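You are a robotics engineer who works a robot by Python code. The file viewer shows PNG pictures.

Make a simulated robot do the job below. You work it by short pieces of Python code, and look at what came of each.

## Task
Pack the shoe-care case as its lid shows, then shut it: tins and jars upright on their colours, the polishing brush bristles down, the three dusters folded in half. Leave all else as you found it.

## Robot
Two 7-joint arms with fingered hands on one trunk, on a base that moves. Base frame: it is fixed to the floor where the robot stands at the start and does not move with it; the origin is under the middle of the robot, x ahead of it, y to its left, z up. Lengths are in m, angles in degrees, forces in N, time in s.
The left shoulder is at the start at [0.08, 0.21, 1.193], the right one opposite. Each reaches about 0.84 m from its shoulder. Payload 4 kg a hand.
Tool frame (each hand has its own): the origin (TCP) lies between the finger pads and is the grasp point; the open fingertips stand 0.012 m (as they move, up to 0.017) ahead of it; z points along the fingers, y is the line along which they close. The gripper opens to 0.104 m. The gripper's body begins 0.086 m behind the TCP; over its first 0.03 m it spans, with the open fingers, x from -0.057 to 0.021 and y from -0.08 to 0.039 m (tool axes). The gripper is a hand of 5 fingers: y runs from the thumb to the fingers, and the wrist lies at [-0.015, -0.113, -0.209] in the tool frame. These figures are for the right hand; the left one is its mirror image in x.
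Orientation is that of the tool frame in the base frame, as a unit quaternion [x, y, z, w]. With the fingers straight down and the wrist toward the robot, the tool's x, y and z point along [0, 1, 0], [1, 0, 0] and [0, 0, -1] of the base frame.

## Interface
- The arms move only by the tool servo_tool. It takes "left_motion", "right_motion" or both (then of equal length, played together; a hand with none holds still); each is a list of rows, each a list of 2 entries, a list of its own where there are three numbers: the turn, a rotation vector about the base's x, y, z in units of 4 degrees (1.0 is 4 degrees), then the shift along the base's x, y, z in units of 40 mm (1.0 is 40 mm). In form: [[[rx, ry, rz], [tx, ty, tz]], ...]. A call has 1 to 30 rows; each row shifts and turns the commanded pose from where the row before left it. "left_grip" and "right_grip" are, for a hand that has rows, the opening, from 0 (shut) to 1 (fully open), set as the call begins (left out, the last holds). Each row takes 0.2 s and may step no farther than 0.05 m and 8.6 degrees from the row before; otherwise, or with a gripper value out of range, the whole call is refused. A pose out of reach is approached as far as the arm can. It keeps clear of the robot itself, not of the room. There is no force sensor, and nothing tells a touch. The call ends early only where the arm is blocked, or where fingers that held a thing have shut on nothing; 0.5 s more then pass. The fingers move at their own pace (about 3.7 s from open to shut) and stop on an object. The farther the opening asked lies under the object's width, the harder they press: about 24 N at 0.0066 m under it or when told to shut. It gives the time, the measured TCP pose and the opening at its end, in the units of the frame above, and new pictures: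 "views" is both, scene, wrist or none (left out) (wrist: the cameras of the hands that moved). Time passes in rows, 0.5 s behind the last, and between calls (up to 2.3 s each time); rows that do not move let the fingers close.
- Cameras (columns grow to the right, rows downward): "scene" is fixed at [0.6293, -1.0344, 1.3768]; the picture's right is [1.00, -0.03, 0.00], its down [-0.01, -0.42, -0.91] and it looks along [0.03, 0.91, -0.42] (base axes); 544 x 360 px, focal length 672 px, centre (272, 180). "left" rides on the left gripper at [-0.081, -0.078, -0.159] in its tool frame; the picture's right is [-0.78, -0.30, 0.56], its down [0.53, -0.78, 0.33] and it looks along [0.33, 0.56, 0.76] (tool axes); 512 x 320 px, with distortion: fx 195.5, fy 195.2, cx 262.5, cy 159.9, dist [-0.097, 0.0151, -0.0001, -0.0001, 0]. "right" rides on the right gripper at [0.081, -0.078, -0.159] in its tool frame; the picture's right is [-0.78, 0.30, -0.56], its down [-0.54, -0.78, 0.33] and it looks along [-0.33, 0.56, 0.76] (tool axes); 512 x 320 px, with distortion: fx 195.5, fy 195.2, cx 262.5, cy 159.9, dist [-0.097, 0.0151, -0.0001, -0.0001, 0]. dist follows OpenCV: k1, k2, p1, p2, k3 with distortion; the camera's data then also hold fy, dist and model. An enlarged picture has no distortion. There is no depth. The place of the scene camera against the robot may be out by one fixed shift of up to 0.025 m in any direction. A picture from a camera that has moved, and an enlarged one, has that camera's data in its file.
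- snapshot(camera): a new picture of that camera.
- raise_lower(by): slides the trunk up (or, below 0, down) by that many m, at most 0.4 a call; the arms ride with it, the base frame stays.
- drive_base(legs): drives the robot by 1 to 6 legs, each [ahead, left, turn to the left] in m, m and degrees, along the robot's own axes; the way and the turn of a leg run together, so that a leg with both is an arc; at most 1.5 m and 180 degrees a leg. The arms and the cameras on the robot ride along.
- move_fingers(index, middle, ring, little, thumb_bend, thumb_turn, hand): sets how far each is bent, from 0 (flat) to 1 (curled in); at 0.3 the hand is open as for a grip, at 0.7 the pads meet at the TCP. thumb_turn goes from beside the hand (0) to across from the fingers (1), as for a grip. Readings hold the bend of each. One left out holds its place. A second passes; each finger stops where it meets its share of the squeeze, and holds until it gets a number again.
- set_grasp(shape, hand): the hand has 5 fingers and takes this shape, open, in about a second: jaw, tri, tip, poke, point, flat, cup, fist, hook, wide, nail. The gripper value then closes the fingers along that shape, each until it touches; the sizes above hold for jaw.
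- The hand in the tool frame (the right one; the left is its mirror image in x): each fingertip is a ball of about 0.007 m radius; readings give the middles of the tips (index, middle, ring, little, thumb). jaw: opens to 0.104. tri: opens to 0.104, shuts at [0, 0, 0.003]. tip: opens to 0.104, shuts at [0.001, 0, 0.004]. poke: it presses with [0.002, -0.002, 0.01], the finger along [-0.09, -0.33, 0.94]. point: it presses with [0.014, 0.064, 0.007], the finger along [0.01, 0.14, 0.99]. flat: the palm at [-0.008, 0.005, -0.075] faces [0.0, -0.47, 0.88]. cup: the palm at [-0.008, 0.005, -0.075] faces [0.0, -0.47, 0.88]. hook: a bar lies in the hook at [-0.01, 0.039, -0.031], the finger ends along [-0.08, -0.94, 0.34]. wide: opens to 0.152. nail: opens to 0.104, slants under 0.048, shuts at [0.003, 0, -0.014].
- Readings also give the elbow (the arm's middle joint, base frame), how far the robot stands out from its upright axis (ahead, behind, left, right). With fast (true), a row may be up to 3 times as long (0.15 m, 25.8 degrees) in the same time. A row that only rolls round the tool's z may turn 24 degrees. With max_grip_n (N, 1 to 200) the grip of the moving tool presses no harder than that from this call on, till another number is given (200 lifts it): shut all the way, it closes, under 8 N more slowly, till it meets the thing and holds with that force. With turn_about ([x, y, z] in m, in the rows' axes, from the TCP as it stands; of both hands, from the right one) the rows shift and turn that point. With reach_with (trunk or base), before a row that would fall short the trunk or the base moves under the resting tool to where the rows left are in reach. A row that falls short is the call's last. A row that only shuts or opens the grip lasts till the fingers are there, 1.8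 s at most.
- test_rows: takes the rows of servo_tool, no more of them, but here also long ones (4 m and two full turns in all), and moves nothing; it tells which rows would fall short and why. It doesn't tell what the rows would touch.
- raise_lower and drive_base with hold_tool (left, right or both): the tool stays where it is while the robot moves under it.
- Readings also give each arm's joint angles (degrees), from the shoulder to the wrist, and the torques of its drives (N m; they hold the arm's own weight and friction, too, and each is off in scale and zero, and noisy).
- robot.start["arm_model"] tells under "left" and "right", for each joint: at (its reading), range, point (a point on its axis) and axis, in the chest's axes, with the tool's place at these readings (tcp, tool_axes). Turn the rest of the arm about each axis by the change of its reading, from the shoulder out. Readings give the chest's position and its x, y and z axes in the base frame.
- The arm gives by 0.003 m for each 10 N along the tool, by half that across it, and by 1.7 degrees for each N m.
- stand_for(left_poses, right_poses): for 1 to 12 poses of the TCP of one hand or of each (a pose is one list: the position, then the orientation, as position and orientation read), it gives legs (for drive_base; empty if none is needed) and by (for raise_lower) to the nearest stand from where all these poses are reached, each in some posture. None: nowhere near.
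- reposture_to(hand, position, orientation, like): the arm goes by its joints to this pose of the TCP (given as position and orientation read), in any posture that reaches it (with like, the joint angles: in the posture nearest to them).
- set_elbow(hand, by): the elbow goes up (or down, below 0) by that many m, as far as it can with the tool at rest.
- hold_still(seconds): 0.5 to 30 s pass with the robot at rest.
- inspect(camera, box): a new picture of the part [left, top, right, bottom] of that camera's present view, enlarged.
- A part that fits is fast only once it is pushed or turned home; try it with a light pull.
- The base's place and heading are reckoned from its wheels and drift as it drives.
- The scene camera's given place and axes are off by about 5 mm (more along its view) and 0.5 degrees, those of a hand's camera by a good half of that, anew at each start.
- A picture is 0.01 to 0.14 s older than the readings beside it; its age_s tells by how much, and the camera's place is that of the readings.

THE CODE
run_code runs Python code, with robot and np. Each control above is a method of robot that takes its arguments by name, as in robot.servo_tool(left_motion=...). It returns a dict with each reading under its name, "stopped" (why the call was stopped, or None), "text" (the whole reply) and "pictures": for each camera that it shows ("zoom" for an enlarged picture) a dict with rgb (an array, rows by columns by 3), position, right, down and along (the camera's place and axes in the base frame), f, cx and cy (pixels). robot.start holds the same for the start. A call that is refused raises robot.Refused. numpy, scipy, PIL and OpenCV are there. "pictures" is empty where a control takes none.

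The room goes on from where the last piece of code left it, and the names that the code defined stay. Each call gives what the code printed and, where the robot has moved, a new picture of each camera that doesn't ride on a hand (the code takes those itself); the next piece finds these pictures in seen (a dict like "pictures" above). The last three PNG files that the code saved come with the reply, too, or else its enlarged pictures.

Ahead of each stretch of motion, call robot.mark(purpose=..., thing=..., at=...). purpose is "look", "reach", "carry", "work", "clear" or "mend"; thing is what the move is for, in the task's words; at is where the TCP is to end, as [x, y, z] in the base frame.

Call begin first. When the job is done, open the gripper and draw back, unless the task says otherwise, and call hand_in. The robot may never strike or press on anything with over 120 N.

Request:
begin()

```text
The code runs in /workdir/runs/start0.
t: 0.0
left_position: [0.4462, 0.1039, 0.9824]
left_orientation: [0.707, 0.707, 0.0, -0.001]
left_width: 0.1036
left_shape: jaw
left_bend: [0.3, 0.3, 0.3, 0.3, 0.3, 0.97]
left_fingertips: [[-0.0059, 0.0587, 0.0029], [0.0111, 0.0589, 0.004], [0.0269, 0.0607, -0.0002], [0.0427, 0.058, -0.019], [0.0008, -0.0594, 0.0025]]
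left_joint angles: [-67.2, 47.6, 58.3, 119.8, -41.8, -98.0, -20.2]
left_joint torques: [-0.31, 8.29, -2.86, 4.01, 0.39, 1.06, 0.03]
left_elbow: [0.148, 0.006, 0.983]
right_position: [0.4165, -0.2216, 0.9423]
right_orientation: [0.707, 0.707, 0.0, -0.001]
right_width: 0.1036
right_shape: jaw
right_bend: [0.3, 0.3, 0.3, 0.3, 0.3, 0.97]
right_fingertips: [[0.0063, 0.0576, 0.0035], [-0.0111, 0.0589, 0.0041], [-0.0282, 0.0595, -0.0002], [-0.0431, 0.057, -0.0187], [-0.0001, -0.0588, 0.0013]]
right_joint angles: [67.6, 38.5, -73.0, 128.1, 28.1, -97.4, 28.7]
right_joint torques: [0.26, 7.85, 2.65, 2.77, -0.34, 0.58, -0.04]
right_elbow: [0.132, -0.386, 0.955]
trunk travel left (down, up): [-0.568, 0.272]
robot x, y, heading: [0.0028, 0.0003, 0.0]
stands out: [0.52, 0.27, 0.3, 0.46]
chest position: [0.0023, -0.0012, 1.193]
chest axes: [[1.0, 0.0, -0.0019], [0.0, 1.0, 0.001], [0.0019, -0.001, 1.0]]
at 0 s; pictures: scene
```

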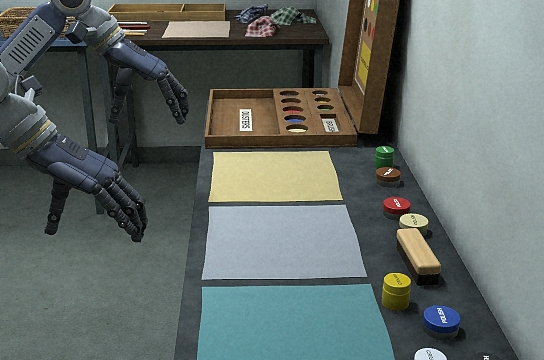

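```python
import numpy as np, cv2, json
from PIL import Image
print(robot.start.keys())
for k,v in robot.start.items():
    if k not in('pictures','text'): print(k,v)
s=robot.snapshot(camera='scene'); l=robot.snapshot(camera='left'); r=robot.snapshot(camera='right')
for n,x in (('scene',s),('left',l),('right',r)):
    p=x['pictures'][n]
    print({k:v for k,v in p.items() if k!='rgb'})
    Image.fromarray(p['rgb']).resize((p['rgb'].shape[1]*2,p['rgb'].shape[0]*2),Image.LANCZOS).save(n+'.png')
```

```text
dict_keys(['stopped', 'text', 't', 'left_position', 'left_orientation', 'left_width', 'left_shape', 'left_bend', 'left_fingertips', 'left_joint angles', 'left_joint torques', 'left_elbow', 'right_position', 'right_orientation', 'right_width', 'right_shape', 'right_bend', 'right_fingertips', 'right_joint angles', 'right_joint torques', 'right_elbow', 'trunk travel left (down, up)', 'robot x, y, heading', 'stands out', 'chest position', 'chest axes', 'pictures', 'arm_model'])
stopped None
t 0.0
left_position [0.4462, 0.1039, 0.9824]
left_orientation [0.707, 0.707, 0.0, -0.001]
left_width 0.1036
left_shape jaw
left_bend [0.3, 0.3, 0.3, 0.3, 0.3, 0.97]
left_fingertips [[-0.0059, 0.0587, 0.0029], [0.0111, 0.0589, 0.004], [0.0269, 0.0607, -0.0002], [0.0427, 0.058, -0.019], [0.0008, -0.0594, 0.0025]]
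left_joint angles [-67.2, 47.6, 58.3, 119.8, -41.8, -98.0, -20.2]
left_joint torques [-0.31, 8.29, -2.86, 4.01, 0.39, 1.06, 0.03]
left_elbow [0.148, 0.006, 0.983]
right_position [0.4165, -0.2216, 0.9423]
right_orientation [0.707, 0.707, 0.0, -0.001]
right_width 0.1036
right_shape jaw
right_bend [0.3, 0.3, 0.3, 0.3, 0.3, 0.97]
right_fingertips [[0.0063, 0.0576, 0.0035], [-0.0111, 0.0589, 0.0041], [-0.0282, 0.0595, -0.0002], [-0.0431, 0.057, -0.0187], [-0.0001, -0.0588, 0.0013]]
right_joint angles [67.6, 38.5, -73.0, 128.1, 28.1, -97.4, 28.7]
right_joint torques [0.26, 7.85, 2.65, 2.77, -0.34, 0.58, -0.04]
right_elbow [0.132, -0.386, 0.955]
trunk travel left (down, up) [-0.568, 0.272]
robot x, y, heading [0.0028, 0.0003, 0.0]
stands out [0.52, 0.27, 0.3, 0.46]
chest position [0.0023, -0.0012, 1.193]
chest axes [[1.0, 0.0, -0.0019], [0.0, 1.0, 0.001], [0.0019, -0.001, 1.0]]
arm_model {'left': {'at': [-67.18, 47.6, 58.31, 119.77, -41.76, -98.04, -20.18], 'range': [[-107.0, 107.0], [-66.0, 124.0], [-147.0, 147.0], [2.0, 147.0], [-164.0, 164.0], [-115.0, 115.0], [-172.0, 172.0]], 'point': [[0.0776, 0.2113, 0.07], [0.0777, 0.2112, 0.0], [0.1036, 0.1499, -0.0605], [0.1456, 0.0067, -0.2097], [0.1945, 0.0514, -0.1373], [0.3285, 0.1211, -0.0001], [0.3707, 0.121, -0.0559]], 'axis': [[-0.0019, 0.001, 1.0], [-0.9217, -0.3879, -0.0013], [-0.2878, 0.6814, 0.673], [-0.2628, -0.7319, 0.6287], [-0.6565, -0.3418, -0.6724], [0.2749, -0.9386, 0.2087], [-0.6037, 0.0004, 0.7972]], 'slides': [False, False, False, False, False, False, False], 'tcp': [0.4424, 0.106, -0.2091], 'tool_axes': [[0.0001, 1.0, -0.0005], [1.0, -0.0001, 0.0024], [0.0024, -0.0005, -1.0]]}, 'right': {'at': [67.6, 38.53, -73.05, 128.12, 28.1, -97.36, 28.7], 'range': [[-107.0, 107.0], [-66.0, 124.0], [-147.0, 147.0], [2.0, 147.0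], [-164.0, 164.0], [-115.0, 115.0], [-172.0, 172.0]], 'point': [[0.0776, -0.2087, 0.0705], [0.0777, -0.2088, 0.0005], [0.0992, -0.2607, -0.0698], [0.13, -0.3849, -0.2376], [0.1734, -0.3319, -0.1674], [0.2992, -0.2346, -0.0396], [0.3414, -0.2346, -0.0954]], 'axis': [[0.0019, -0.001, -1.0], [-0.9245, -0.3811, -0.0014], [0.2389, -0.5767, -0.7812], [0.0144, -0.8023, 0.5967], [0.6164, 0.477, 0.6265], [0.3836, -0.8767, 0.2901], [0.6031, -0.0001, -0.7977]], 'slides': [False, False, False, False, False, False, False], 'tcp': [0.413, -0.2196, -0.2486], 'tool_axes': [[-0.0007, 1.0, -0.0006], [1.0, 0.0007, 0.0016], [0.0016, -0.0006, -1.0]]}}
{'position': array([ 0.6293, -1.0344,  1.3768]), 'right': array([ 0.9996, -0.028 ,  0.    ]), 'down': array([-0.0118, -0.4205, -0.9072]), 'along': array([ 0.0254,  0.9069, -0.4207]), 'f': 671.8, 'cx': 272.0, 'cy': 180.0, 'age_s': 0.115}
{'position': array([0.368 , 0.0234, 1.1417]), 'right': array([-0.2978, -0.7747, -0.5579]), 'down': array([-0.7767,  0.5364, -0.3303]), 'along': array([ 0.5551,  0.3349, -0.7614]), 'f': 195.5, 'cx': 262.5, 'cy': 159.9, 'fy': 195.2, 'dist': array([-0.097 ,  0.0151, -0.0001, -0.0001,  0.    ]), 'model': 'radial', 'age_s': 0.019}
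{'position': array([ 0.3387, -0.1416,  1.1015]), 'right': array([ 0.2969, -0.7772,  0.5547]), 'down': array([-0.7779, -0.5338, -0.3316]), 'along': array([ 0.554, -0.333, -0.763]), 'f': 195.5, 'cx': 262.5, 'cy': 159.9, 'fy': 195.2, 'dist': array([-0.097 ,  0.0151, -0.0001, -0.0001,  0.    ]), 'model': 'radial', 'age_s': 0.015}
at 0 s; pictures: scene.png, left.png, right.png
```

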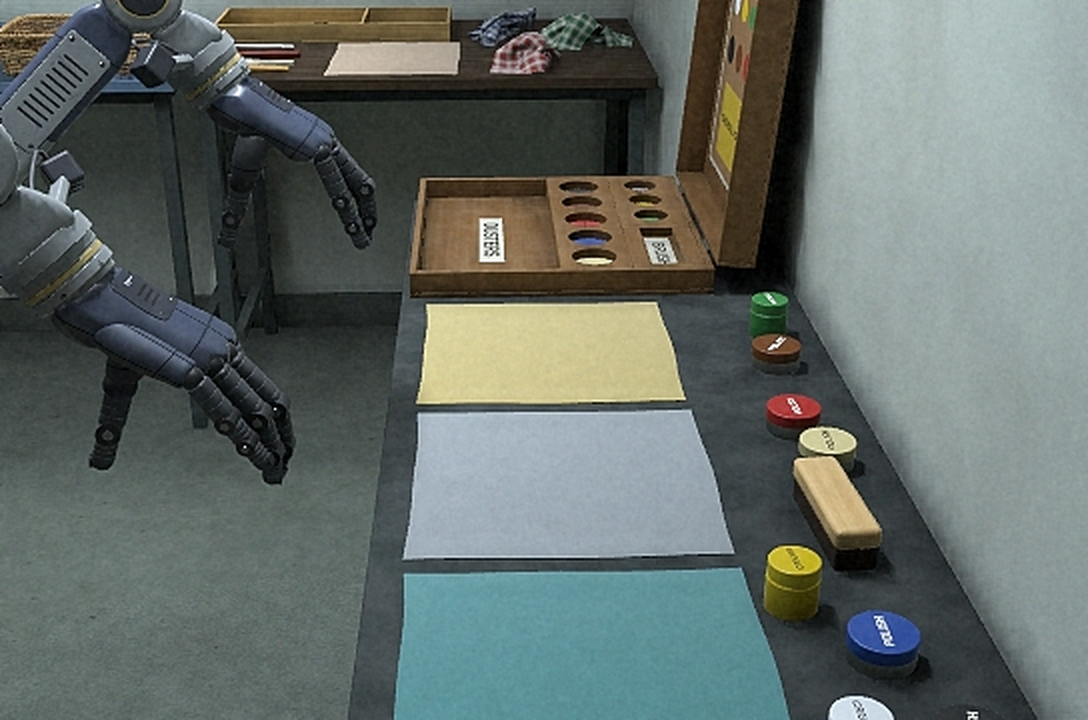

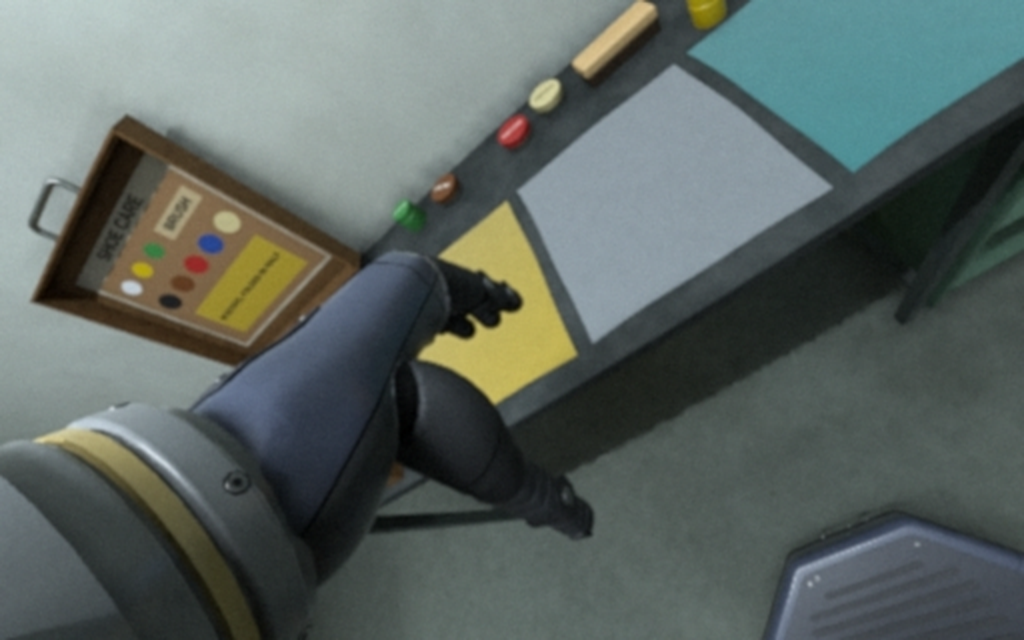

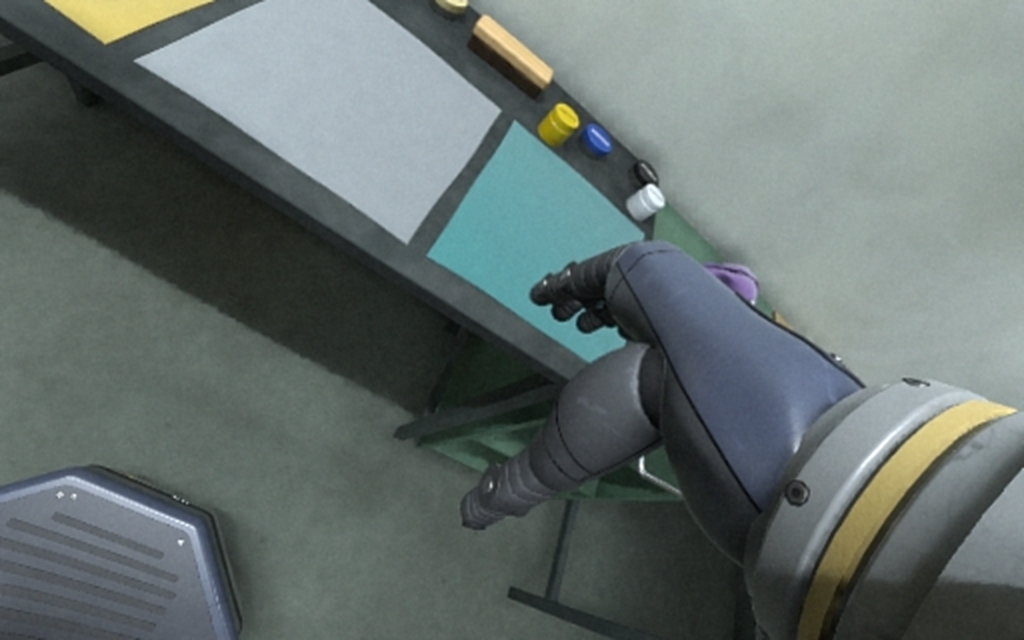

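```python
P0={'scene':s['pictures']['scene'],'left':l['pictures']['left'],'right':r['pictures']['right']}
def zoom(cam,box,name=None):
    z=robot.inspect(camera=cam,box=box)['pictures']
    p=z['zoom']
    if name: Image.fromarray(p['rgb']).save(name+'.png')
    return p
z1=zoom('scene',[195,75,385,160],'z1')
z2=zoom('left',[10,50,190,190],'z2')
z3=zoom('scene',[330,0,420,140],'z3')
for z in (z1,z2,z3): print(z['rgb'].shape,{k:v for k,v in z.items() if k!='rgb'})
```

```text
(360, 544, 3) {'position': array([ 0.6293, -1.0344,  1.3768]), 'right': array([ 0.9996, -0.028 ,  0.    ]), 'down': array([-0.0118, -0.4205, -0.9072]), 'along': array([ 0.0254,  0.9069, -0.4207]), 'f': 1923.4, 'cx': 220.5, 'cy': 358.9, 'age_s': 0.115}
(320, 512, 3) {'position': array([0.368 , 0.0234, 1.1417]), 'right': array([-0.2978, -0.7747, -0.5579]), 'down': array([-0.7767,  0.5364, -0.3303]), 'along': array([ 0.5551,  0.3349, -0.7614]), 'f': 379.1, 'cx': 606.5, 'cy': 251.7, 'age_s': 0.019}
(360, 544, 3) {'position': array([ 0.6293, -1.0344,  1.3768]), 'right': array([ 0.9996, -0.028 ,  0.    ]), 'down': array([-0.0118, -0.4205, -0.9072]), 'along': array([ 0.0254,  0.9069, -0.4207]), 'f': 1727.4, 'cx': 7.1, 'cy': 462.9, 'age_s': 0.115}
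at 0 s; pictures: z1.png, z2.png, z3.png
```

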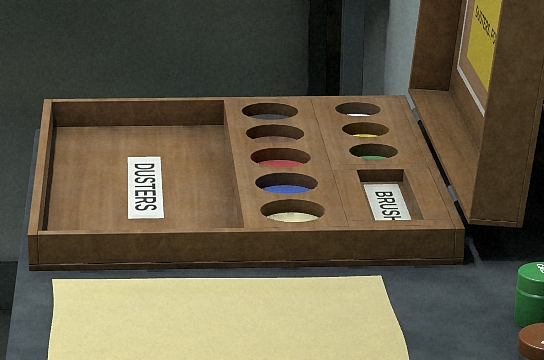

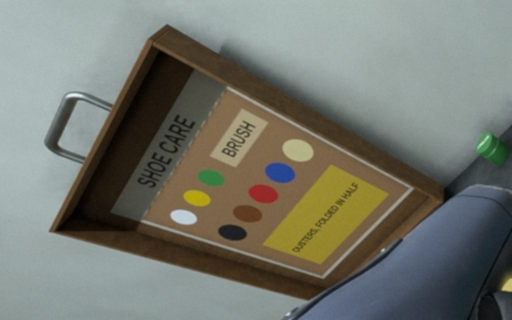

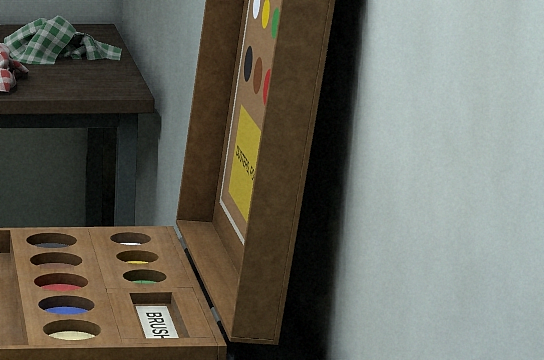

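```python
def ray(p,u,v):
    if 'dist' in p and p['dist'] is not None:
        K=np.array([[p['f'],0,p['cx']],[0,p.get('fy',p['f']),p['cy']],[0,0,1.]])
        xy=cv2.undistortPointsIter(np.array([[[u,v]]],float),K,np.array(p['dist'],float),None,None,(3,100,1e-10))[0,0]
    else:
        xy=np.array([(u-p['cx'])/p['f'],(v-p['cy'])/p.get('fy',p['f'])])
    d=np.array(p['along'])+xy[0]*np.array(p['right'])+xy[1]*np.array(p['down'])
    return np.array(p['position'],float),d/np.linalg.norm(d)
def onz(p,u,v,z):
    o,d=ray(p,u,v); return o+d*(z-o[2])/d[2]
def tri(obs):
    A=np.zeros((3,3));b=np.zeros(3);R=[]
    for p,u,v in obs:
        o,d=ray(p,u,v);M=np.eye(3)-np.outer(d,d);A+=M;b+=M@o;R.append((o,M))
    X=np.linalg.solve(A,b)
    return X,[round(float(np.linalg.norm(M@(X-o))),4) for o,M in R]
def proj(p,X):
    X=np.atleast_2d(np.array(X,float))-np.array(p['position'])
    z=X@np.array(p['along']);x=X@np.array(p['right'])/z;y=X@np.array(p['down'])/z
    if 'dist' in p and p['dist'] is not None:
        k1,k2,p1,p2,k3=p['dist'];r2=x*x+y*y;k=1+k1*r2+k2*r2*r2+k3*r2**3
        x,y=x*k+2*p1*x*y+p2*(r2+2*x*x),y*k+p1*(r2+2*y*y)+2*p2*x*y
    return np.stack([p['cx']+p['f']*x,p['cy']+p.get('fy',p['f'])*y],1)
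np.set_printoptions(precision=4,suppress=True,linewidth=150)
def up(p,name,k=2):
    a=p['rgb'];Image.fromarray(a).resize((a.shape[1]*k,a.shape[0]*k),Image.BICUBIC).save(name+'.png')
z4=zoom('scene',[340,135,460,245]);up(z4,'z4')
z5=zoom('scene',[360,220,510,360]);up(z5,'z5')
z6=zoom('right',[220,0,380,160]);up(z6,'z6')
```

```text
at 0 s; pictures: z4.png, z5.png, z6.png
```

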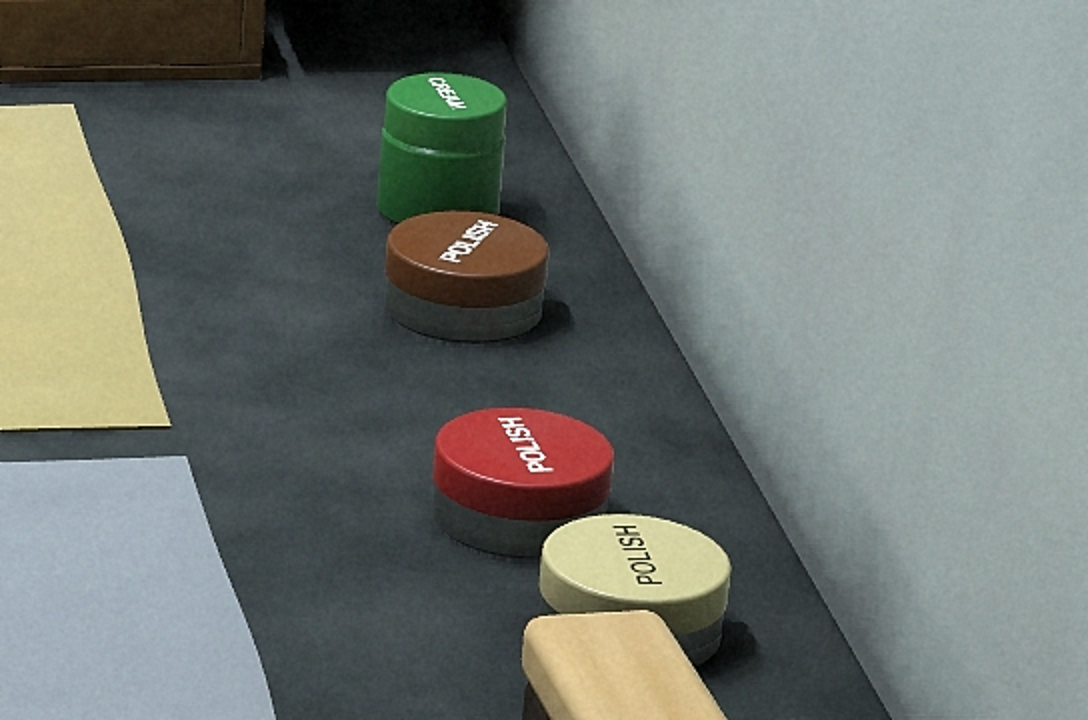

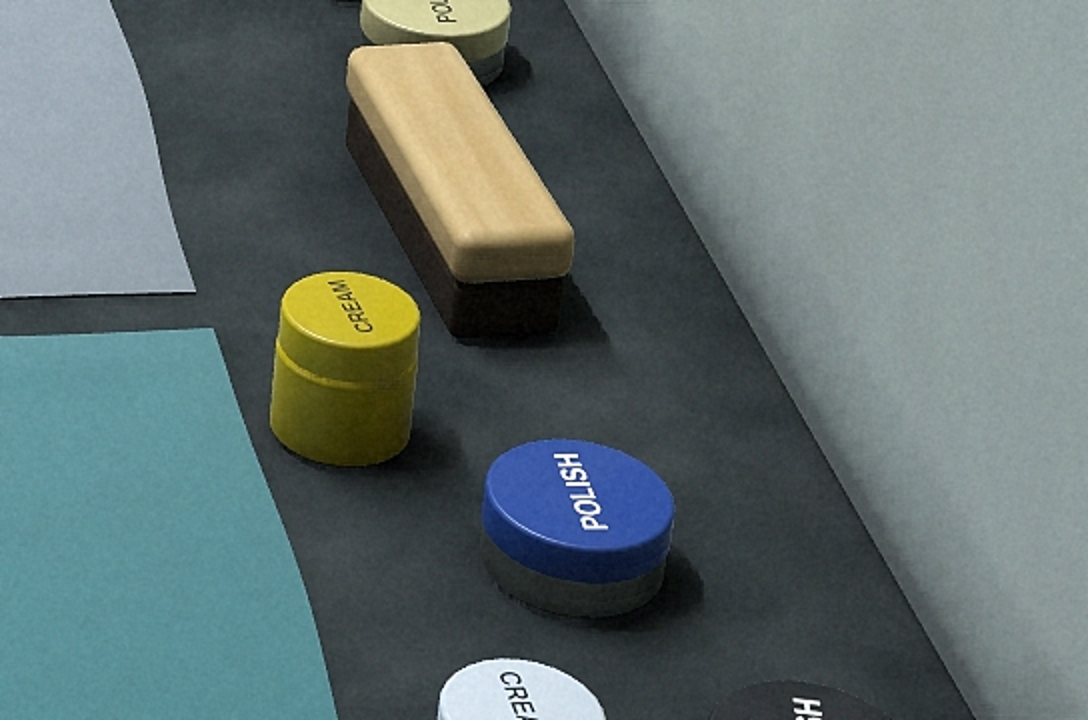

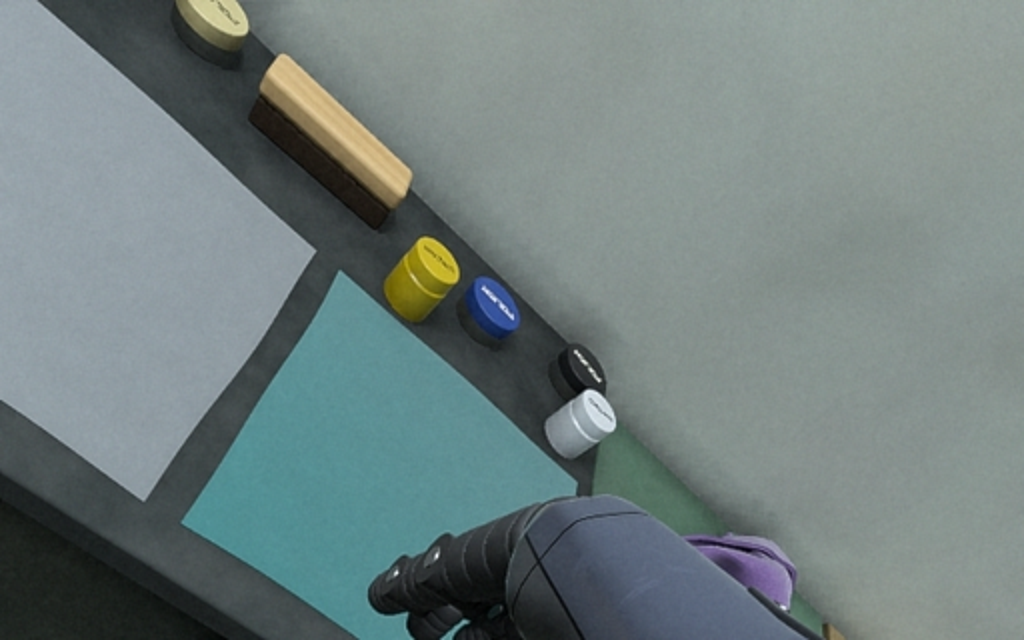

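```python
S={'g00':(403,559),'g10':(734,553),'g01':(418,411),'g11':(692,409),'t01':(404,574),'t11':(743,568),'y00':(417,404),'y10':(685,400),'y01':(427,303),'y11':(657,302)}
L={'g00':(832,187),'g10':(674,65),'g11':(517,191),'g01':(593,343),'t01':(853,170),'t11':(688,53),'y00':(578,355),'y10':(508,201)}
Rr={'g00':(408,244),'g10':(501,111),'g01':(135,62),'t01':(427,257),'t11':(514,121),'y00':(106,43)}
for k in S:
    o=[]
    if k in L:o.append((P0['left'],L[k][0]/2,L[k][1]/2))
    if k in Rr:o.append((P0['right'],Rr[k][0]/2,Rr[k][1]/2))
    a=tri(o) if len(o)==2 else None
    o.append((P0['scene'],S[k][0]/2,S[k][1]/2))
    print(k,a, tri(o) if len(o)>1 else None)
```

```text
g00 (array([ 0.5529, -0.1383,  0.7968]), [0.0025, 0.0025]) (array([ 0.5497, -0.1396,  0.7955]), [0.0024, 0.0057, 0.0072])
g10 (array([ 0.8124, -0.1362,  0.7969]), [0.0017, 0.0017]) (array([ 0.8084, -0.1371,  0.7961]), [0.0026, 0.0045, 0.0064])
g01 (array([0.55  , 0.1141, 0.7963]), [0.0022, 0.0022]) (array([0.5458, 0.1114, 0.7977]), [0.0027, 0.0047, 0.0061])
g11 None (array([0.8062, 0.1144, 0.7944]), [0.0046, 0.0046])
t01 (array([ 0.554 , -0.1591,  0.7972]), [0.0013, 0.0013]) (array([ 0.5515, -0.1605,  0.7953]), [0.0024, 0.0045, 0.0067])
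t11 (array([ 0.8125, -0.1569,  0.7981]), [0.0017, 0.0017]) (array([ 0.8117, -0.1582,  0.7954]), [0.0018, 0.0043, 0.0057])
y00 (array([0.5456, 0.1322, 0.8009]), [0.0028, 0.0028]) (array([0.5441, 0.1318, 0.7967]), [0.0022, 0.0063, 0.0075])
y10 None (array([0.8015, 0.1323, 0.7949]), [0.0044, 0.0044])
y01 None None
y11 None None
at 0 s; pictures: none, as the robot has not moved
```

```python
zc1=zoom('scene',[270,80,365,152]);up(zc1,'zc1')
zc2=zoom('scene',[198,80,293,152]);up(zc2,'zc2')
zh=zoom('scene',[30,80,210,260]);up(zh,'zh')
```

```text
at 0 s; pictures: zc1.png, zc2.png, zh.png
```

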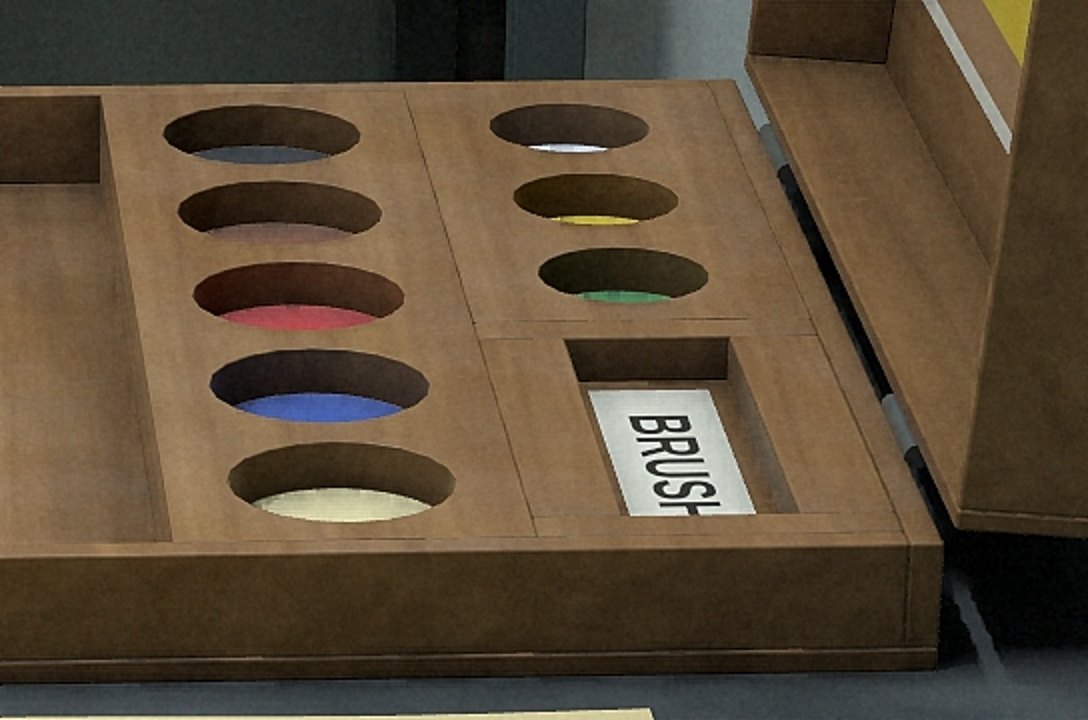

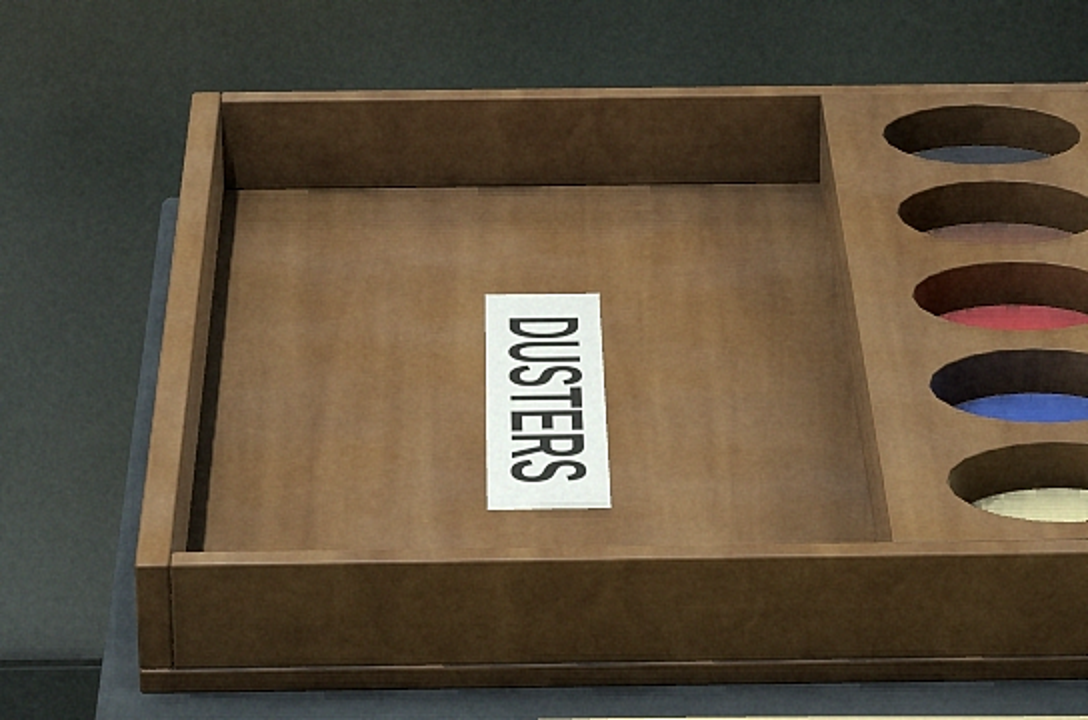

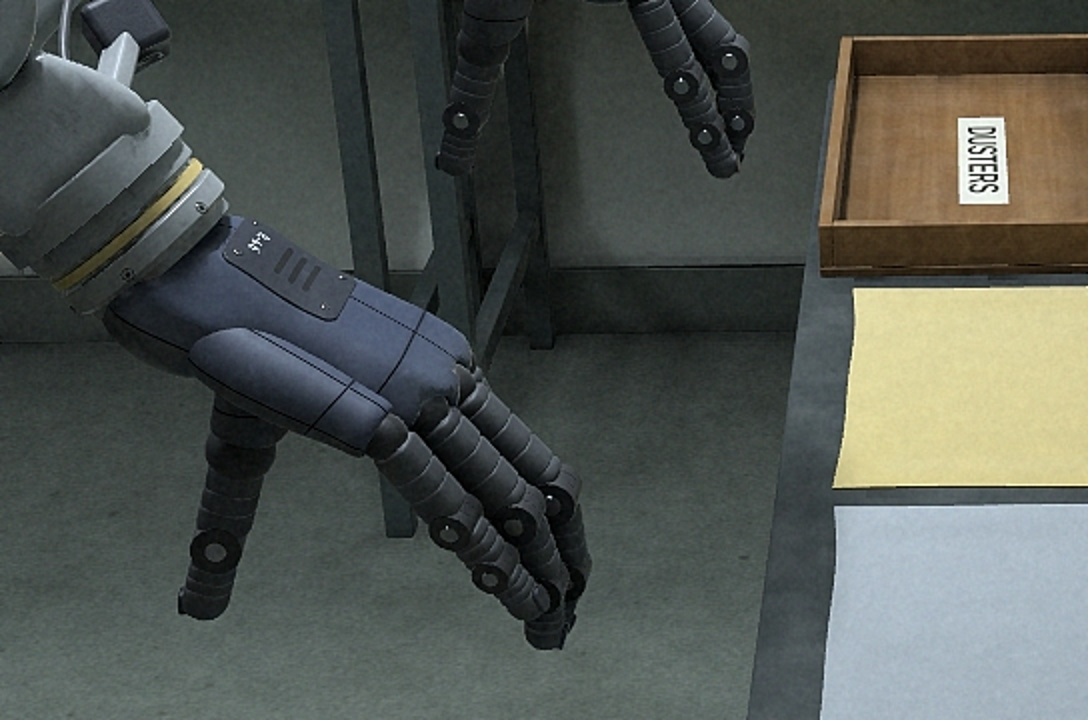

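```python
from scipy.spatial.transform import Rotation as Rot
from scipy.optimize import least_squares
def tips(rd,h):
    R=Rot.from_quat(rd[h+'_orientation']).as_matrix()
    return np.array(rd[h+'_position'])+np.array(rd[h+'_fingertips'])@R.T
st=robot.start
TR,TL=tips(st,'right'),tips(st,'left')
print(proj(zh,TR)*2);print(proj(zh,TL)*2)
print('right cam',proj(P0['right'],TR)*2);print('left cam',proj(P0['left'],TL)*2)
def adj(p,c):
    # c: shift(3) and rotvec(3) in camera axes
    M=np.array([p['right'],p['down'],p['along']],float).T
    U,_,Vt=np.linalg.svd(M);M=U@Vt
    M2=M@Rot.from_rotvec(c[3:]).as_matrix()
    q=dict(p);q['position']=np.array(p['position'])+M@c[:3];q['right'],q['down'],q['along']=M2.T
    return q
keys=[k for k in S if k in L or k in Rr]
fs=[(TR[4],(204,599)),(TL[4],(455,161)),(TL[0],(722,162)),(TR[2],(545,630)),(TR[3],(527,600))]
def res(x):
    cs,cl,cr=x[:6],x[6:12],x[12:18];zt=x[18];pts=x[19:].reshape(-1,2);r=[]
    ps,pl,pr=adj(P0['scene'],cs),adj(P0['left'],cl),adj(P0['right'],cr)
    for k,xy in zip(keys,pts):
        X=[xy[0],xy[1],zt]
        r+=list((proj(ps,X)[0]-np.array(S[k])/2)/0.6)
        if k in L:r+=list((proj(pl,X)[0]-np.array(L[k])/2)/0.8)
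        if k in Rr:r+=list((proj(pr,X)[0]-np.array(Rr[k])/2)/0.8)
    pz=adj(zh,cs)
    for X,uv in fs:r+=list((proj(pz,X)[0]-np.array(uv)/2)/2.5)
    r+=list(cs[:3]/0.015)+list(cs[3:]/0.009)+list(cl[:3]/0.003)+list(cl[3:]/0.005)+list(cr[:3]/0.003)+list(cr[3:]/0.005)
    return np.array(r)
x0=np.r_[np.zeros(18),0.797,np.array([onz(P0['scene'],S[k][0]/2,S[k][1]/2,0.797)[:2] for k in keys]).ravel()]
f=least_squares(res,x0,x_scale=0.01)
print(f.x[:6],f.x[6:12],f.x[12:18],f.x[18]);print(dict(zip(keys,f.x[19:].reshape(-1,2).round(4).tolist())));print(res(f.x).round(1))
C={'scene':f.x[:6],'left':f.x[6:12],'right':f.x[12:18]}
print(np.sqrt(np.diag(np.linalg.inv(f.jac.T@f.jac)))[:23])
```

```text
[[569.7    559.5468]
 [566.1457 585.5626]
 [559.2822 599.1488]
 [539.9243 571.7008]
 [222.4361 566.9251]]
[[735.9111 142.3672]
 [739.9247 132.008 ]
 [746.5227 111.6599]
 [741.4564  61.2373]
 [470.6209 138.5975]]
right cam [[537.5504 298.8521]
 [560.1255 313.84  ]
 [586.1214 325.9983]
 [625.5145 332.8061]
 [474.6475 513.2454]]
left cam [[511.0385 297.7206]
 [490.0976 314.09  ]
 [465.4118 323.6103]
 [424.7889 331.26  ]
 [576.2269 514.6781]]
[-0.001  -0.0093  0.0078  0.0002  0.0047 -0.0005] [-0.0005 -0.0012 -0.0017  0.0027  0.0002  0.0005] [-0.0011  0.0012 -0.0023  0.0006  0.0003 -0.0004] 0.801937867304621
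{'g00': [0.5492, -0.1375], 'g10': [0.8076, -0.1361], 'g01': [0.5471, 0.1121], 'g11': [0.8076, 0.1132], 't01': [0.551, -0.1583], 't11': [0.8109, -0.1572], 'y00': [0.5451, 0.1323], 'y10': [0.8033, 0.1317]}
[ 0.5  0.   0.4 -0.2 -0.7  0.3 -0.1 -0.2  0.   0.   0.3 -0.  -0.1  1.4 -0.  -0.2 -0.4 -0.6  0.  -0.2  0.2  0.   0.2  0.1  0.3  0.5  0.2 -0.3 -0.3
 -0.1 -0.5 -0.3  0.7 -0.2 -0.  -0.7 -0.5 -0.2  0.   0.8  0.   0.1 -0.   0.2 -0.1 -0.5  0.1 -0.6  0.2 -0.  -0.1 -0.1 -0.5  0.5 -0.1 -0.6  0.5  0.
  0.5 -0.1 -0.2 -0.4 -0.6  0.5  0.   0.1 -0.4  0.4 -0.8  0.1  0.1 -0.1]
[0.0046 0.0038 0.0075 0.0036 0.0041 0.0033 0.0023 0.0022 0.002  0.0039 0.0042 0.0037 0.0024 0.0018 0.002  0.0039 0.004  0.0037 0.0021 0.0015 0.0024
 0.0032 0.0028]
at 0 s; pictures: none, as the robot has not moved
```

```python
ZT=0.800
A=lambda p,c='scene':adj(p,C[c])
def o2(p,U,V,z,c='scene'):return onz(A(p,c),U/2,V/2,z)
# case bottom front corners
b0=o2(zc2,141,692,ZT);b1=o2(zc1,937,668,ZT);print('case bottom',b0,b1)
def ony(p,U,V,y,c='scene'):
    o,d=ray(A(p,c),U/2,V/2);return o+d*(y-o[1])/d[1]
t0=ony(zc2,136,566,b0[1]);t1=ony(zc1,943,543,b1[1]);print('top',t0,t1)
H=(t0[2]+t1[2])/2
print('far corners',o2(zc2,192,92,H),o2(zc1,735,80,H))
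print('duster comp',o2(zc2,172,552,H),o2(zc2,891,541,H),o2(zc2,221,102,H),o2(zc2,820,96,H))
yy=o2(zc2,820,96,H)[1];print('floor',ony(zc2,820,183,yy))
holes={'black':(164,360,105,163),'brown':(178,382,181,243),'red':(193,405,262,330),'blue':(210,429,349,422),'cream':(229,456,442,522),'white':(490,649,103,153),'yellow':(513,678,173,225),'green':(538,709,247,302)}
HO={}
for k,(a,b,c,d) in holes.items():
    l_=o2(zc1,a,(c+d)/2,H);r_=o2(zc1,b,(c+d)/2,H);t_=o2(zc1,(a+b)/2,c,H);b_=o2(zc1,(a+b)/2,d,H)
    HO[k]=np.array([(l_[0]+r_[0])/2,(t_[1]+b_[1])/2]);print(k,HO[k],r_[0]-l_[0],t_[1]-b_[1])
print('hole floor',ony(zc1,340,488,o2(zc1,340,442,H)[1]),ony(zc1,620,290,o2(zc1,620,247,H)[1]))
print('brush slot',[o2(zc1,*q,H) for q in((565,339),(728,337),(626,516),(796,513))],ony(zc1,728,379,o2(zc1,728,337,H)[1]))
# things: (pic, top ellipse l,r,t,b, bottom front v)
th={'green':(z4,385,507,72,120,226),'brown':(z4,387,550,211,277,341),'red':(z4,435,614,407,490,556),'cream':(z4,540,731,514,602,None),'yellow':(z5,280,421,271,347,466),'blue':(z5,484,675,439,551,617)}
for k,(p,a,b,c,d,e) in th.items():
    if e is None: continue
    m=(a+b)/2
    fb=o2(p,m-5,e,ZT);top=ony(p,m,d,fb[1]);h=top[2]
    l_=o2(p,a,(c+d)/2,h);r_=o2(p,b,(c+d)/2,h);t_=o2(p,m,c,h)
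    print(k,'h',h-ZT,'c',(l_[0]+r_[0])/2,(t_[1]+top[1])/2,'d',r_[0]-l_[0],t_[1]-top[1])
```

```text
case bottom [0.5231 0.403  0.8   ] [0.8718 0.4085 0.8   ]
top [0.5232 0.403  0.8308] [0.8715 0.4085 0.8308]
far corners [0.5174 0.7637 0.8308] [0.8665 0.7664 0.8308]
duster comp [0.5308 0.4115 0.8308] [0.6949 0.4143 0.8308] [0.5258 0.7543 0.8308] [0.6901 0.7558 0.8308]
floor [0.6902 0.7558 0.8059]
black [0.7327 0.7207] 0.05298630872384491 0.05161440132988493
brown [0.7337 0.6535] 0.05330003604598754 0.05153237073564321
red [0.7346 0.5861] 0.053459962890016754 0.05264500199251021
blue [0.7355 0.5192] 0.05324806260276538 0.0525372728606579
cream [0.7367 0.4522] 0.053141989863408234 0.05337039819103029
white [0.8164 0.7239] 0.043130507394366635 0.04470288746354023
yellow [0.8172 0.6622] 0.04338444867459368 0.04367583062798985
green [0.8182 0.6007] 0.04354112972967639 0.043316349645854846
hole floor [0.7381 0.4789 0.8192] [0.82   0.6224 0.8192]
brush slot [array([0.7985, 0.5513, 0.8308]), array([0.8391, 0.5518, 0.8308]), array([0.8007, 0.4277, 0.8308]), array([0.8403, 0.4286, 0.8308])] [0.8396 0.5518 0.8198]
green h 0.03741579908536807 c 0.9141627751039523 0.29887595863365235 d 0.03988380972730221 0.041137852500074734
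brown h 0.021690264868028164 c 0.9069926756992822 0.2162587260501777 d 0.0507370867747563 0.04984465257633297
red h 0.020743536001190277 c 0.8966002644420947 0.07777873493226084 d 0.050600208047178796 0.05160019468314103
yellow h 0.04004194695038432 c 0.8384191966351238 -0.20501169775191258 d 0.03984969729000709 0.038444238439005685
blue h 0.021466814335689755 c 0.8890403111357639 -0.26789972968808284 d 0.05133975451077788 0.04944349974707207
at 0 s; pictures: none, as the robot has not moved
```

```python
print('wall',o2(z4,512,50,ZT),o2(z4,890,718,ZT),o2(z5,975,718,ZT))
print('table edge',o2(zh,748,718,ZT),o2(zh,803,262,ZT),o2(zc2,163,198,ZT))
print('cream',o2(z4,635,558,ZT+.021))
print('white',o2(z5,522,700,ZT+.039),o2(z6,597,412,ZT+.039,'right'))
print('black',o2(z6,587,368,ZT+.021,'right'))
print('blue',o2(z6,497,305,ZT+.021,'right'),'yellow',o2(z6,439,262,ZT+.039,'right'))
print('brush bottom',o2(z5,452,337,ZT),o2(z5,556,336,ZT),o2(z5,347,143,ZT))
bb=o2(z5,556,336,ZT)
print('brush heights',ony(z5,515,278,bb[1]-.002),ony(z5,515,240,bb[1]))
hb=ony(z5,515,240,bb[1])[2]
print('brush top',[o2(z5,*q,hb) for q in((455,240),(575,235),(350,48),(455,43))])
for q in((85,466),(210,512),(243,640),(0,490)):
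    print('base',[onz(A(P0['right'],'right'),q[0]/2,q[1]/2,z) for z in(.15,.25,.35)])
# lid: with scene z3 (1x) on plane y=0.408
def ony1(p,u,v,y,c='scene'):
    o,d=ray(A(p,c),u,v);return o+d*(y-o[1])/d[1]
print('lid',ony1(z3,232,342,.4085),ony1(z3,280,345,.4085),ony1(z3,277,0,.4085),ony1(z3,333,0,.4085))
print('lid far',ony1(z3,176,222,.7664),ony1(z3,206,0,.7664))
for q,y in(((168,26),.4085),((152,39),.4085),((50,231),.7664),((443,198),.4085)):
    print('lid from left',ony1(z2,*q,y,'left'))
for q in((112,106),(70,95),(50,148),(85,160)):
    print('handle',[ony1(z2,*q,y,'left') for y in(.54,.5875,.635)])
print('yellow far', o2(P0['scene'],427,303,ZT+.002),o2(P0['scene'],657,302,ZT+.002))
print('teal', o2(P0['right'],588,365,ZT+.002,'right'),o2(z6,577,483,ZT+.002,'right'))
```

```text
wall [0.9655 0.432  0.8   ] [ 0.9707 -0.0393  0.8   ] [ 0.9751 -0.3356  0.8   ]
table edge [ 0.521  -0.0746  0.8   ] [0.5115 0.4259 0.8   ] [0.5082 0.765  0.8   ]
cream [0.9131 0.0112 0.821 ]
white [ 0.8459 -0.3722  0.839 ] [ 0.846  -0.3784  0.839 ]
black [ 0.9237 -0.3744  0.821 ]
blue [ 0.8928 -0.2715  0.821 ] yellow [ 0.8433 -0.2084  0.839 ]
brush bottom [ 0.8813 -0.1608  0.8   ] [ 0.9126 -0.1611  0.8   ] [ 0.8726 -0.0471  0.8   ]
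brush heights [ 0.8975 -0.1631  0.822 ] [ 0.8967 -0.1611  0.834 ]
brush top [array([ 0.879 , -0.1606,  0.834 ]), array([ 0.9152, -0.1589,  0.834 ]), array([ 0.8714, -0.044 ,  0.834 ]), array([ 0.9064, -0.0416,  0.834 ])]
base [array([0.2408, 0.1175, 0.15  ]), array([0.2508, 0.0904, 0.25  ]), array([0.2609, 0.0633, 0.35  ])]
base [array([ 0.2522, -0.098 ,  0.15  ]), array([ 0.261 , -0.1025,  0.25  ]), array([ 0.2698, -0.107 ,  0.35  ])]
base [array([ 0.0825, -0.2632,  0.15  ]), array([ 0.1091, -0.2503,  0.25  ]), array([ 0.1357, -0.2375,  0.35  ])]
base [array([0.1701, 0.1865, 0.15  ]), array([0.1875, 0.1522, 0.25  ]), array([0.2049, 0.1178, 0.35  ])]
lid [0.876  0.4085 0.834 ] [0.9192 0.4085 0.8307] [0.8958 0.4085 1.1321] [0.9419 0.4085 1.132 ]
lid far [0.8693 0.7664 0.8356] [0.8898 0.7664 1.0699]
lid from left [0.9471 0.4085 1.1787]
lid from left [0.9106 0.4085 1.1817]
lid from left [0.9037 0.7664 1.1832]
lid from left [0.8875 0.4085 0.8349]
handle [array([0.9344, 0.54  , 1.1868]), array([0.9863, 0.5875, 1.1908]), array([1.0383, 0.635 , 1.1947])]
handle [array([0.9252, 0.54  , 1.2149]), array([0.9764, 0.5875, 1.2215]), array([1.0275, 0.635 , 1.228 ])]
handle [array([0.8402, 0.54  , 1.202 ]), array([0.8835, 0.5875, 1.2074]), array([0.9268, 0.635 , 1.2127])]
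handle [array([0.8392, 0.54  , 1.1792]), array([0.8824, 0.5875, 1.1825]), array([0.9257, 0.635 , 1.1858])]
yellow far [0.543  0.3838 0.802 ] [0.8031 0.38   0.802 ]
teal [ 0.5524 -0.3604  0.802 ] [ 0.8118 -0.4045  0.802 ]
at 0 s; pictures: none, as the robot has not moved
```

```python
AM=robot.start['arm_model']
def fk(h,q):
    m=AM[h];R=np.eye(3);t=np.zeros(3);pts=[]
    for i in range(7):
        a=np.array(m['axis'][i]);a=a/np.linalg.norm(a);p=np.array(m['point'][i]);pts.append(R@p+t)
        Ri=Rot.from_rotvec(a*np.radians(q[i]-m['at'][i])).as_matrix()
        t=R@(p-Ri@p)+t;R=R@Ri
    return R@np.array(m['tcp'])+t,R@np.array(m['tool_axes']).T,np.array(pts)
R0=np.array([[0,1,0],[1,0,0],[0,0,-1.]])
def ori(yaw=0,pitch=0,roll=0):
    # pitch>0: fingers point forward; roll about the closing axis
    return Rot.from_euler('z',yaw,degrees=True).as_matrix()@Rot.from_euler('y',-pitch,degrees=True).as_matrix()@Rot.from_euler('x',roll,degrees=True).as_matrix()@R0
def ik(h,p,R,chest,q0):
    m=AM[h];lo,hi=np.array(m['range']).T
    def r(q):
        P,M,_=fk(h,q);return np.r_[(P+chest-p)*100,Rot.from_matrix(M@R.T).as_rotvec()*30,(q-q0)*0.0005]
    f=least_squares(r,np.clip(q0,lo+3,hi-3),bounds=(lo+2,hi-2))
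    return f.x,np.linalg.norm(f.fun[:6])
def quat(R):return Rot.from_matrix(R).as_quat()
IT={'green':(.914,.299),'brown':(.907,.216),'red':(.897,.078),'cream':(.913,.011),'brush':(.893,-.103),'yellow':(.840,-.206),'blue':(.890,-.269),'white':(.846,-.375),'black':(.924,-.374)}
for h,yaw in(('left',30),('right',-30)):
    print(h,robot.stand_for(**{h+'_poses':[[.914,.299,.825]+list(quat(ori(yaw)))]})['text'])
qL=np.array(st['left_joint angles']);qR=np.array(st['right_joint angles'])
for bx in(.2,.24):
  for cz in(1.193,1.12):
    for h,q0,yaws in(('left',qL,(30,0)),):
      for yaw in yaws:
        out=[]
        for dy in np.arange(-.15,.66,.1):
            q,e=ik(h,np.array([.914,dy,.815]),ori(yaw),np.array([bx,0,cz]),q0);out.append((round(float(dy),2),int(q[3]) if e<.05 else None))
        print(bx,cz,yaw,out)
```

```text
left legs: [[0.3, 0.0, 0.0]]
by: 0.0
right legs: [[0.375, 0.3, 0.0]]
by: 0.0
0.2 1.193 30 [(-0.15, None), (-0.05, None), (0.05, 11), (0.15, 31), (0.25, 36), (0.35, 32), (0.45, 14), (0.55, None), (0.65, None)]
0.2 1.193 0 [(-0.15, None), (-0.05, None), (0.05, 30), (0.15, 39), (0.25, 39), (0.35, 29), (0.45, None), (0.55, None), (0.65, None)]
0.2 1.12 30 [(-0.15, None), (-0.05, None), (0.05, 25), (0.15, 40), (0.25, 44), (0.35, 41), (0.45, 27), (0.55, None), (0.65, None)]
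0.2 1.12 0 [(-0.15, None), (-0.05, 18), (0.05, 39), (0.15, 47), (0.25, 47), (0.35, 38), (0.45, 15), (0.55, None), (0.65, None)]
0.24 1.193 30 [(-0.15, None), (-0.05, None), (0.05, 36), (0.15, 49), (0.25, 53), (0.35, 49), (0.45, 38), (0.55, 6), (0.65, None)]
0.24 1.193 0 [(-0.15, None), (-0.05, 30), (0.05, 47), (0.15, 55), (0.25, 54), (0.35, 47), (0.45, 29), (0.55, None), (0.65, None)]
0.24 1.12 30 [(-0.15, None), (-0.05, 18), (0.05, 44), (0.15, 56), (0.25, 59), (0.35, 56), (0.45, 46), (0.55, 22), (0.65, None)]
0.24 1.12 0 [(-0.15, None), (-0.05, 39), (0.05, 55), (0.15, 61), (0.25, 61), (0.35, 54), (0.45, 38), (0.55, None), (0.65, None)]
at 0 s; pictures: scene
```

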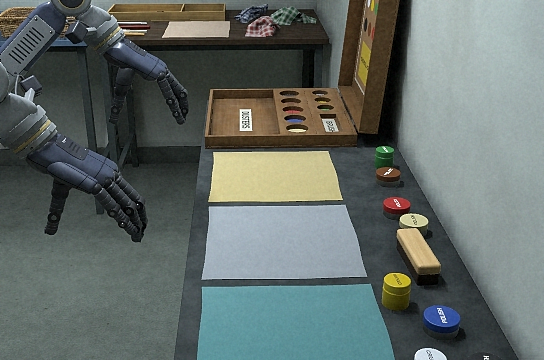

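```python
def bright(p,name,g=0.55,k=2):
    a=(255*(p['rgb']/255.)**g).astype(np.uint8);Image.fromarray(a).resize((a.shape[1]*k,a.shape[0]*k),Image.BICUBIC).save(name+'.png')
bright(P0['left'],'a');bright(P0['right'],'b')
pl,pr=A(P0['left'],'left'),A(P0['right'],'right')
print('leg foot',onz(pl,902/2,320/2,0),onz(pr,398/2,436/2,0),onz(pr,85/2,100/2,0),onz(pl,520/2,515/2,0), onz(pr,512/2,595/2,0))
```

```text
leg foot [ 0.5715 -0.3895  0.    ] [ 0.5681 -0.391   0.    ] [0.9213 0.7527 0.    ] [0.5709 0.7892 0.    ] [ 0.3018 -0.8932  0.    ]
at 0 s; pictures: a.png, b.png
```

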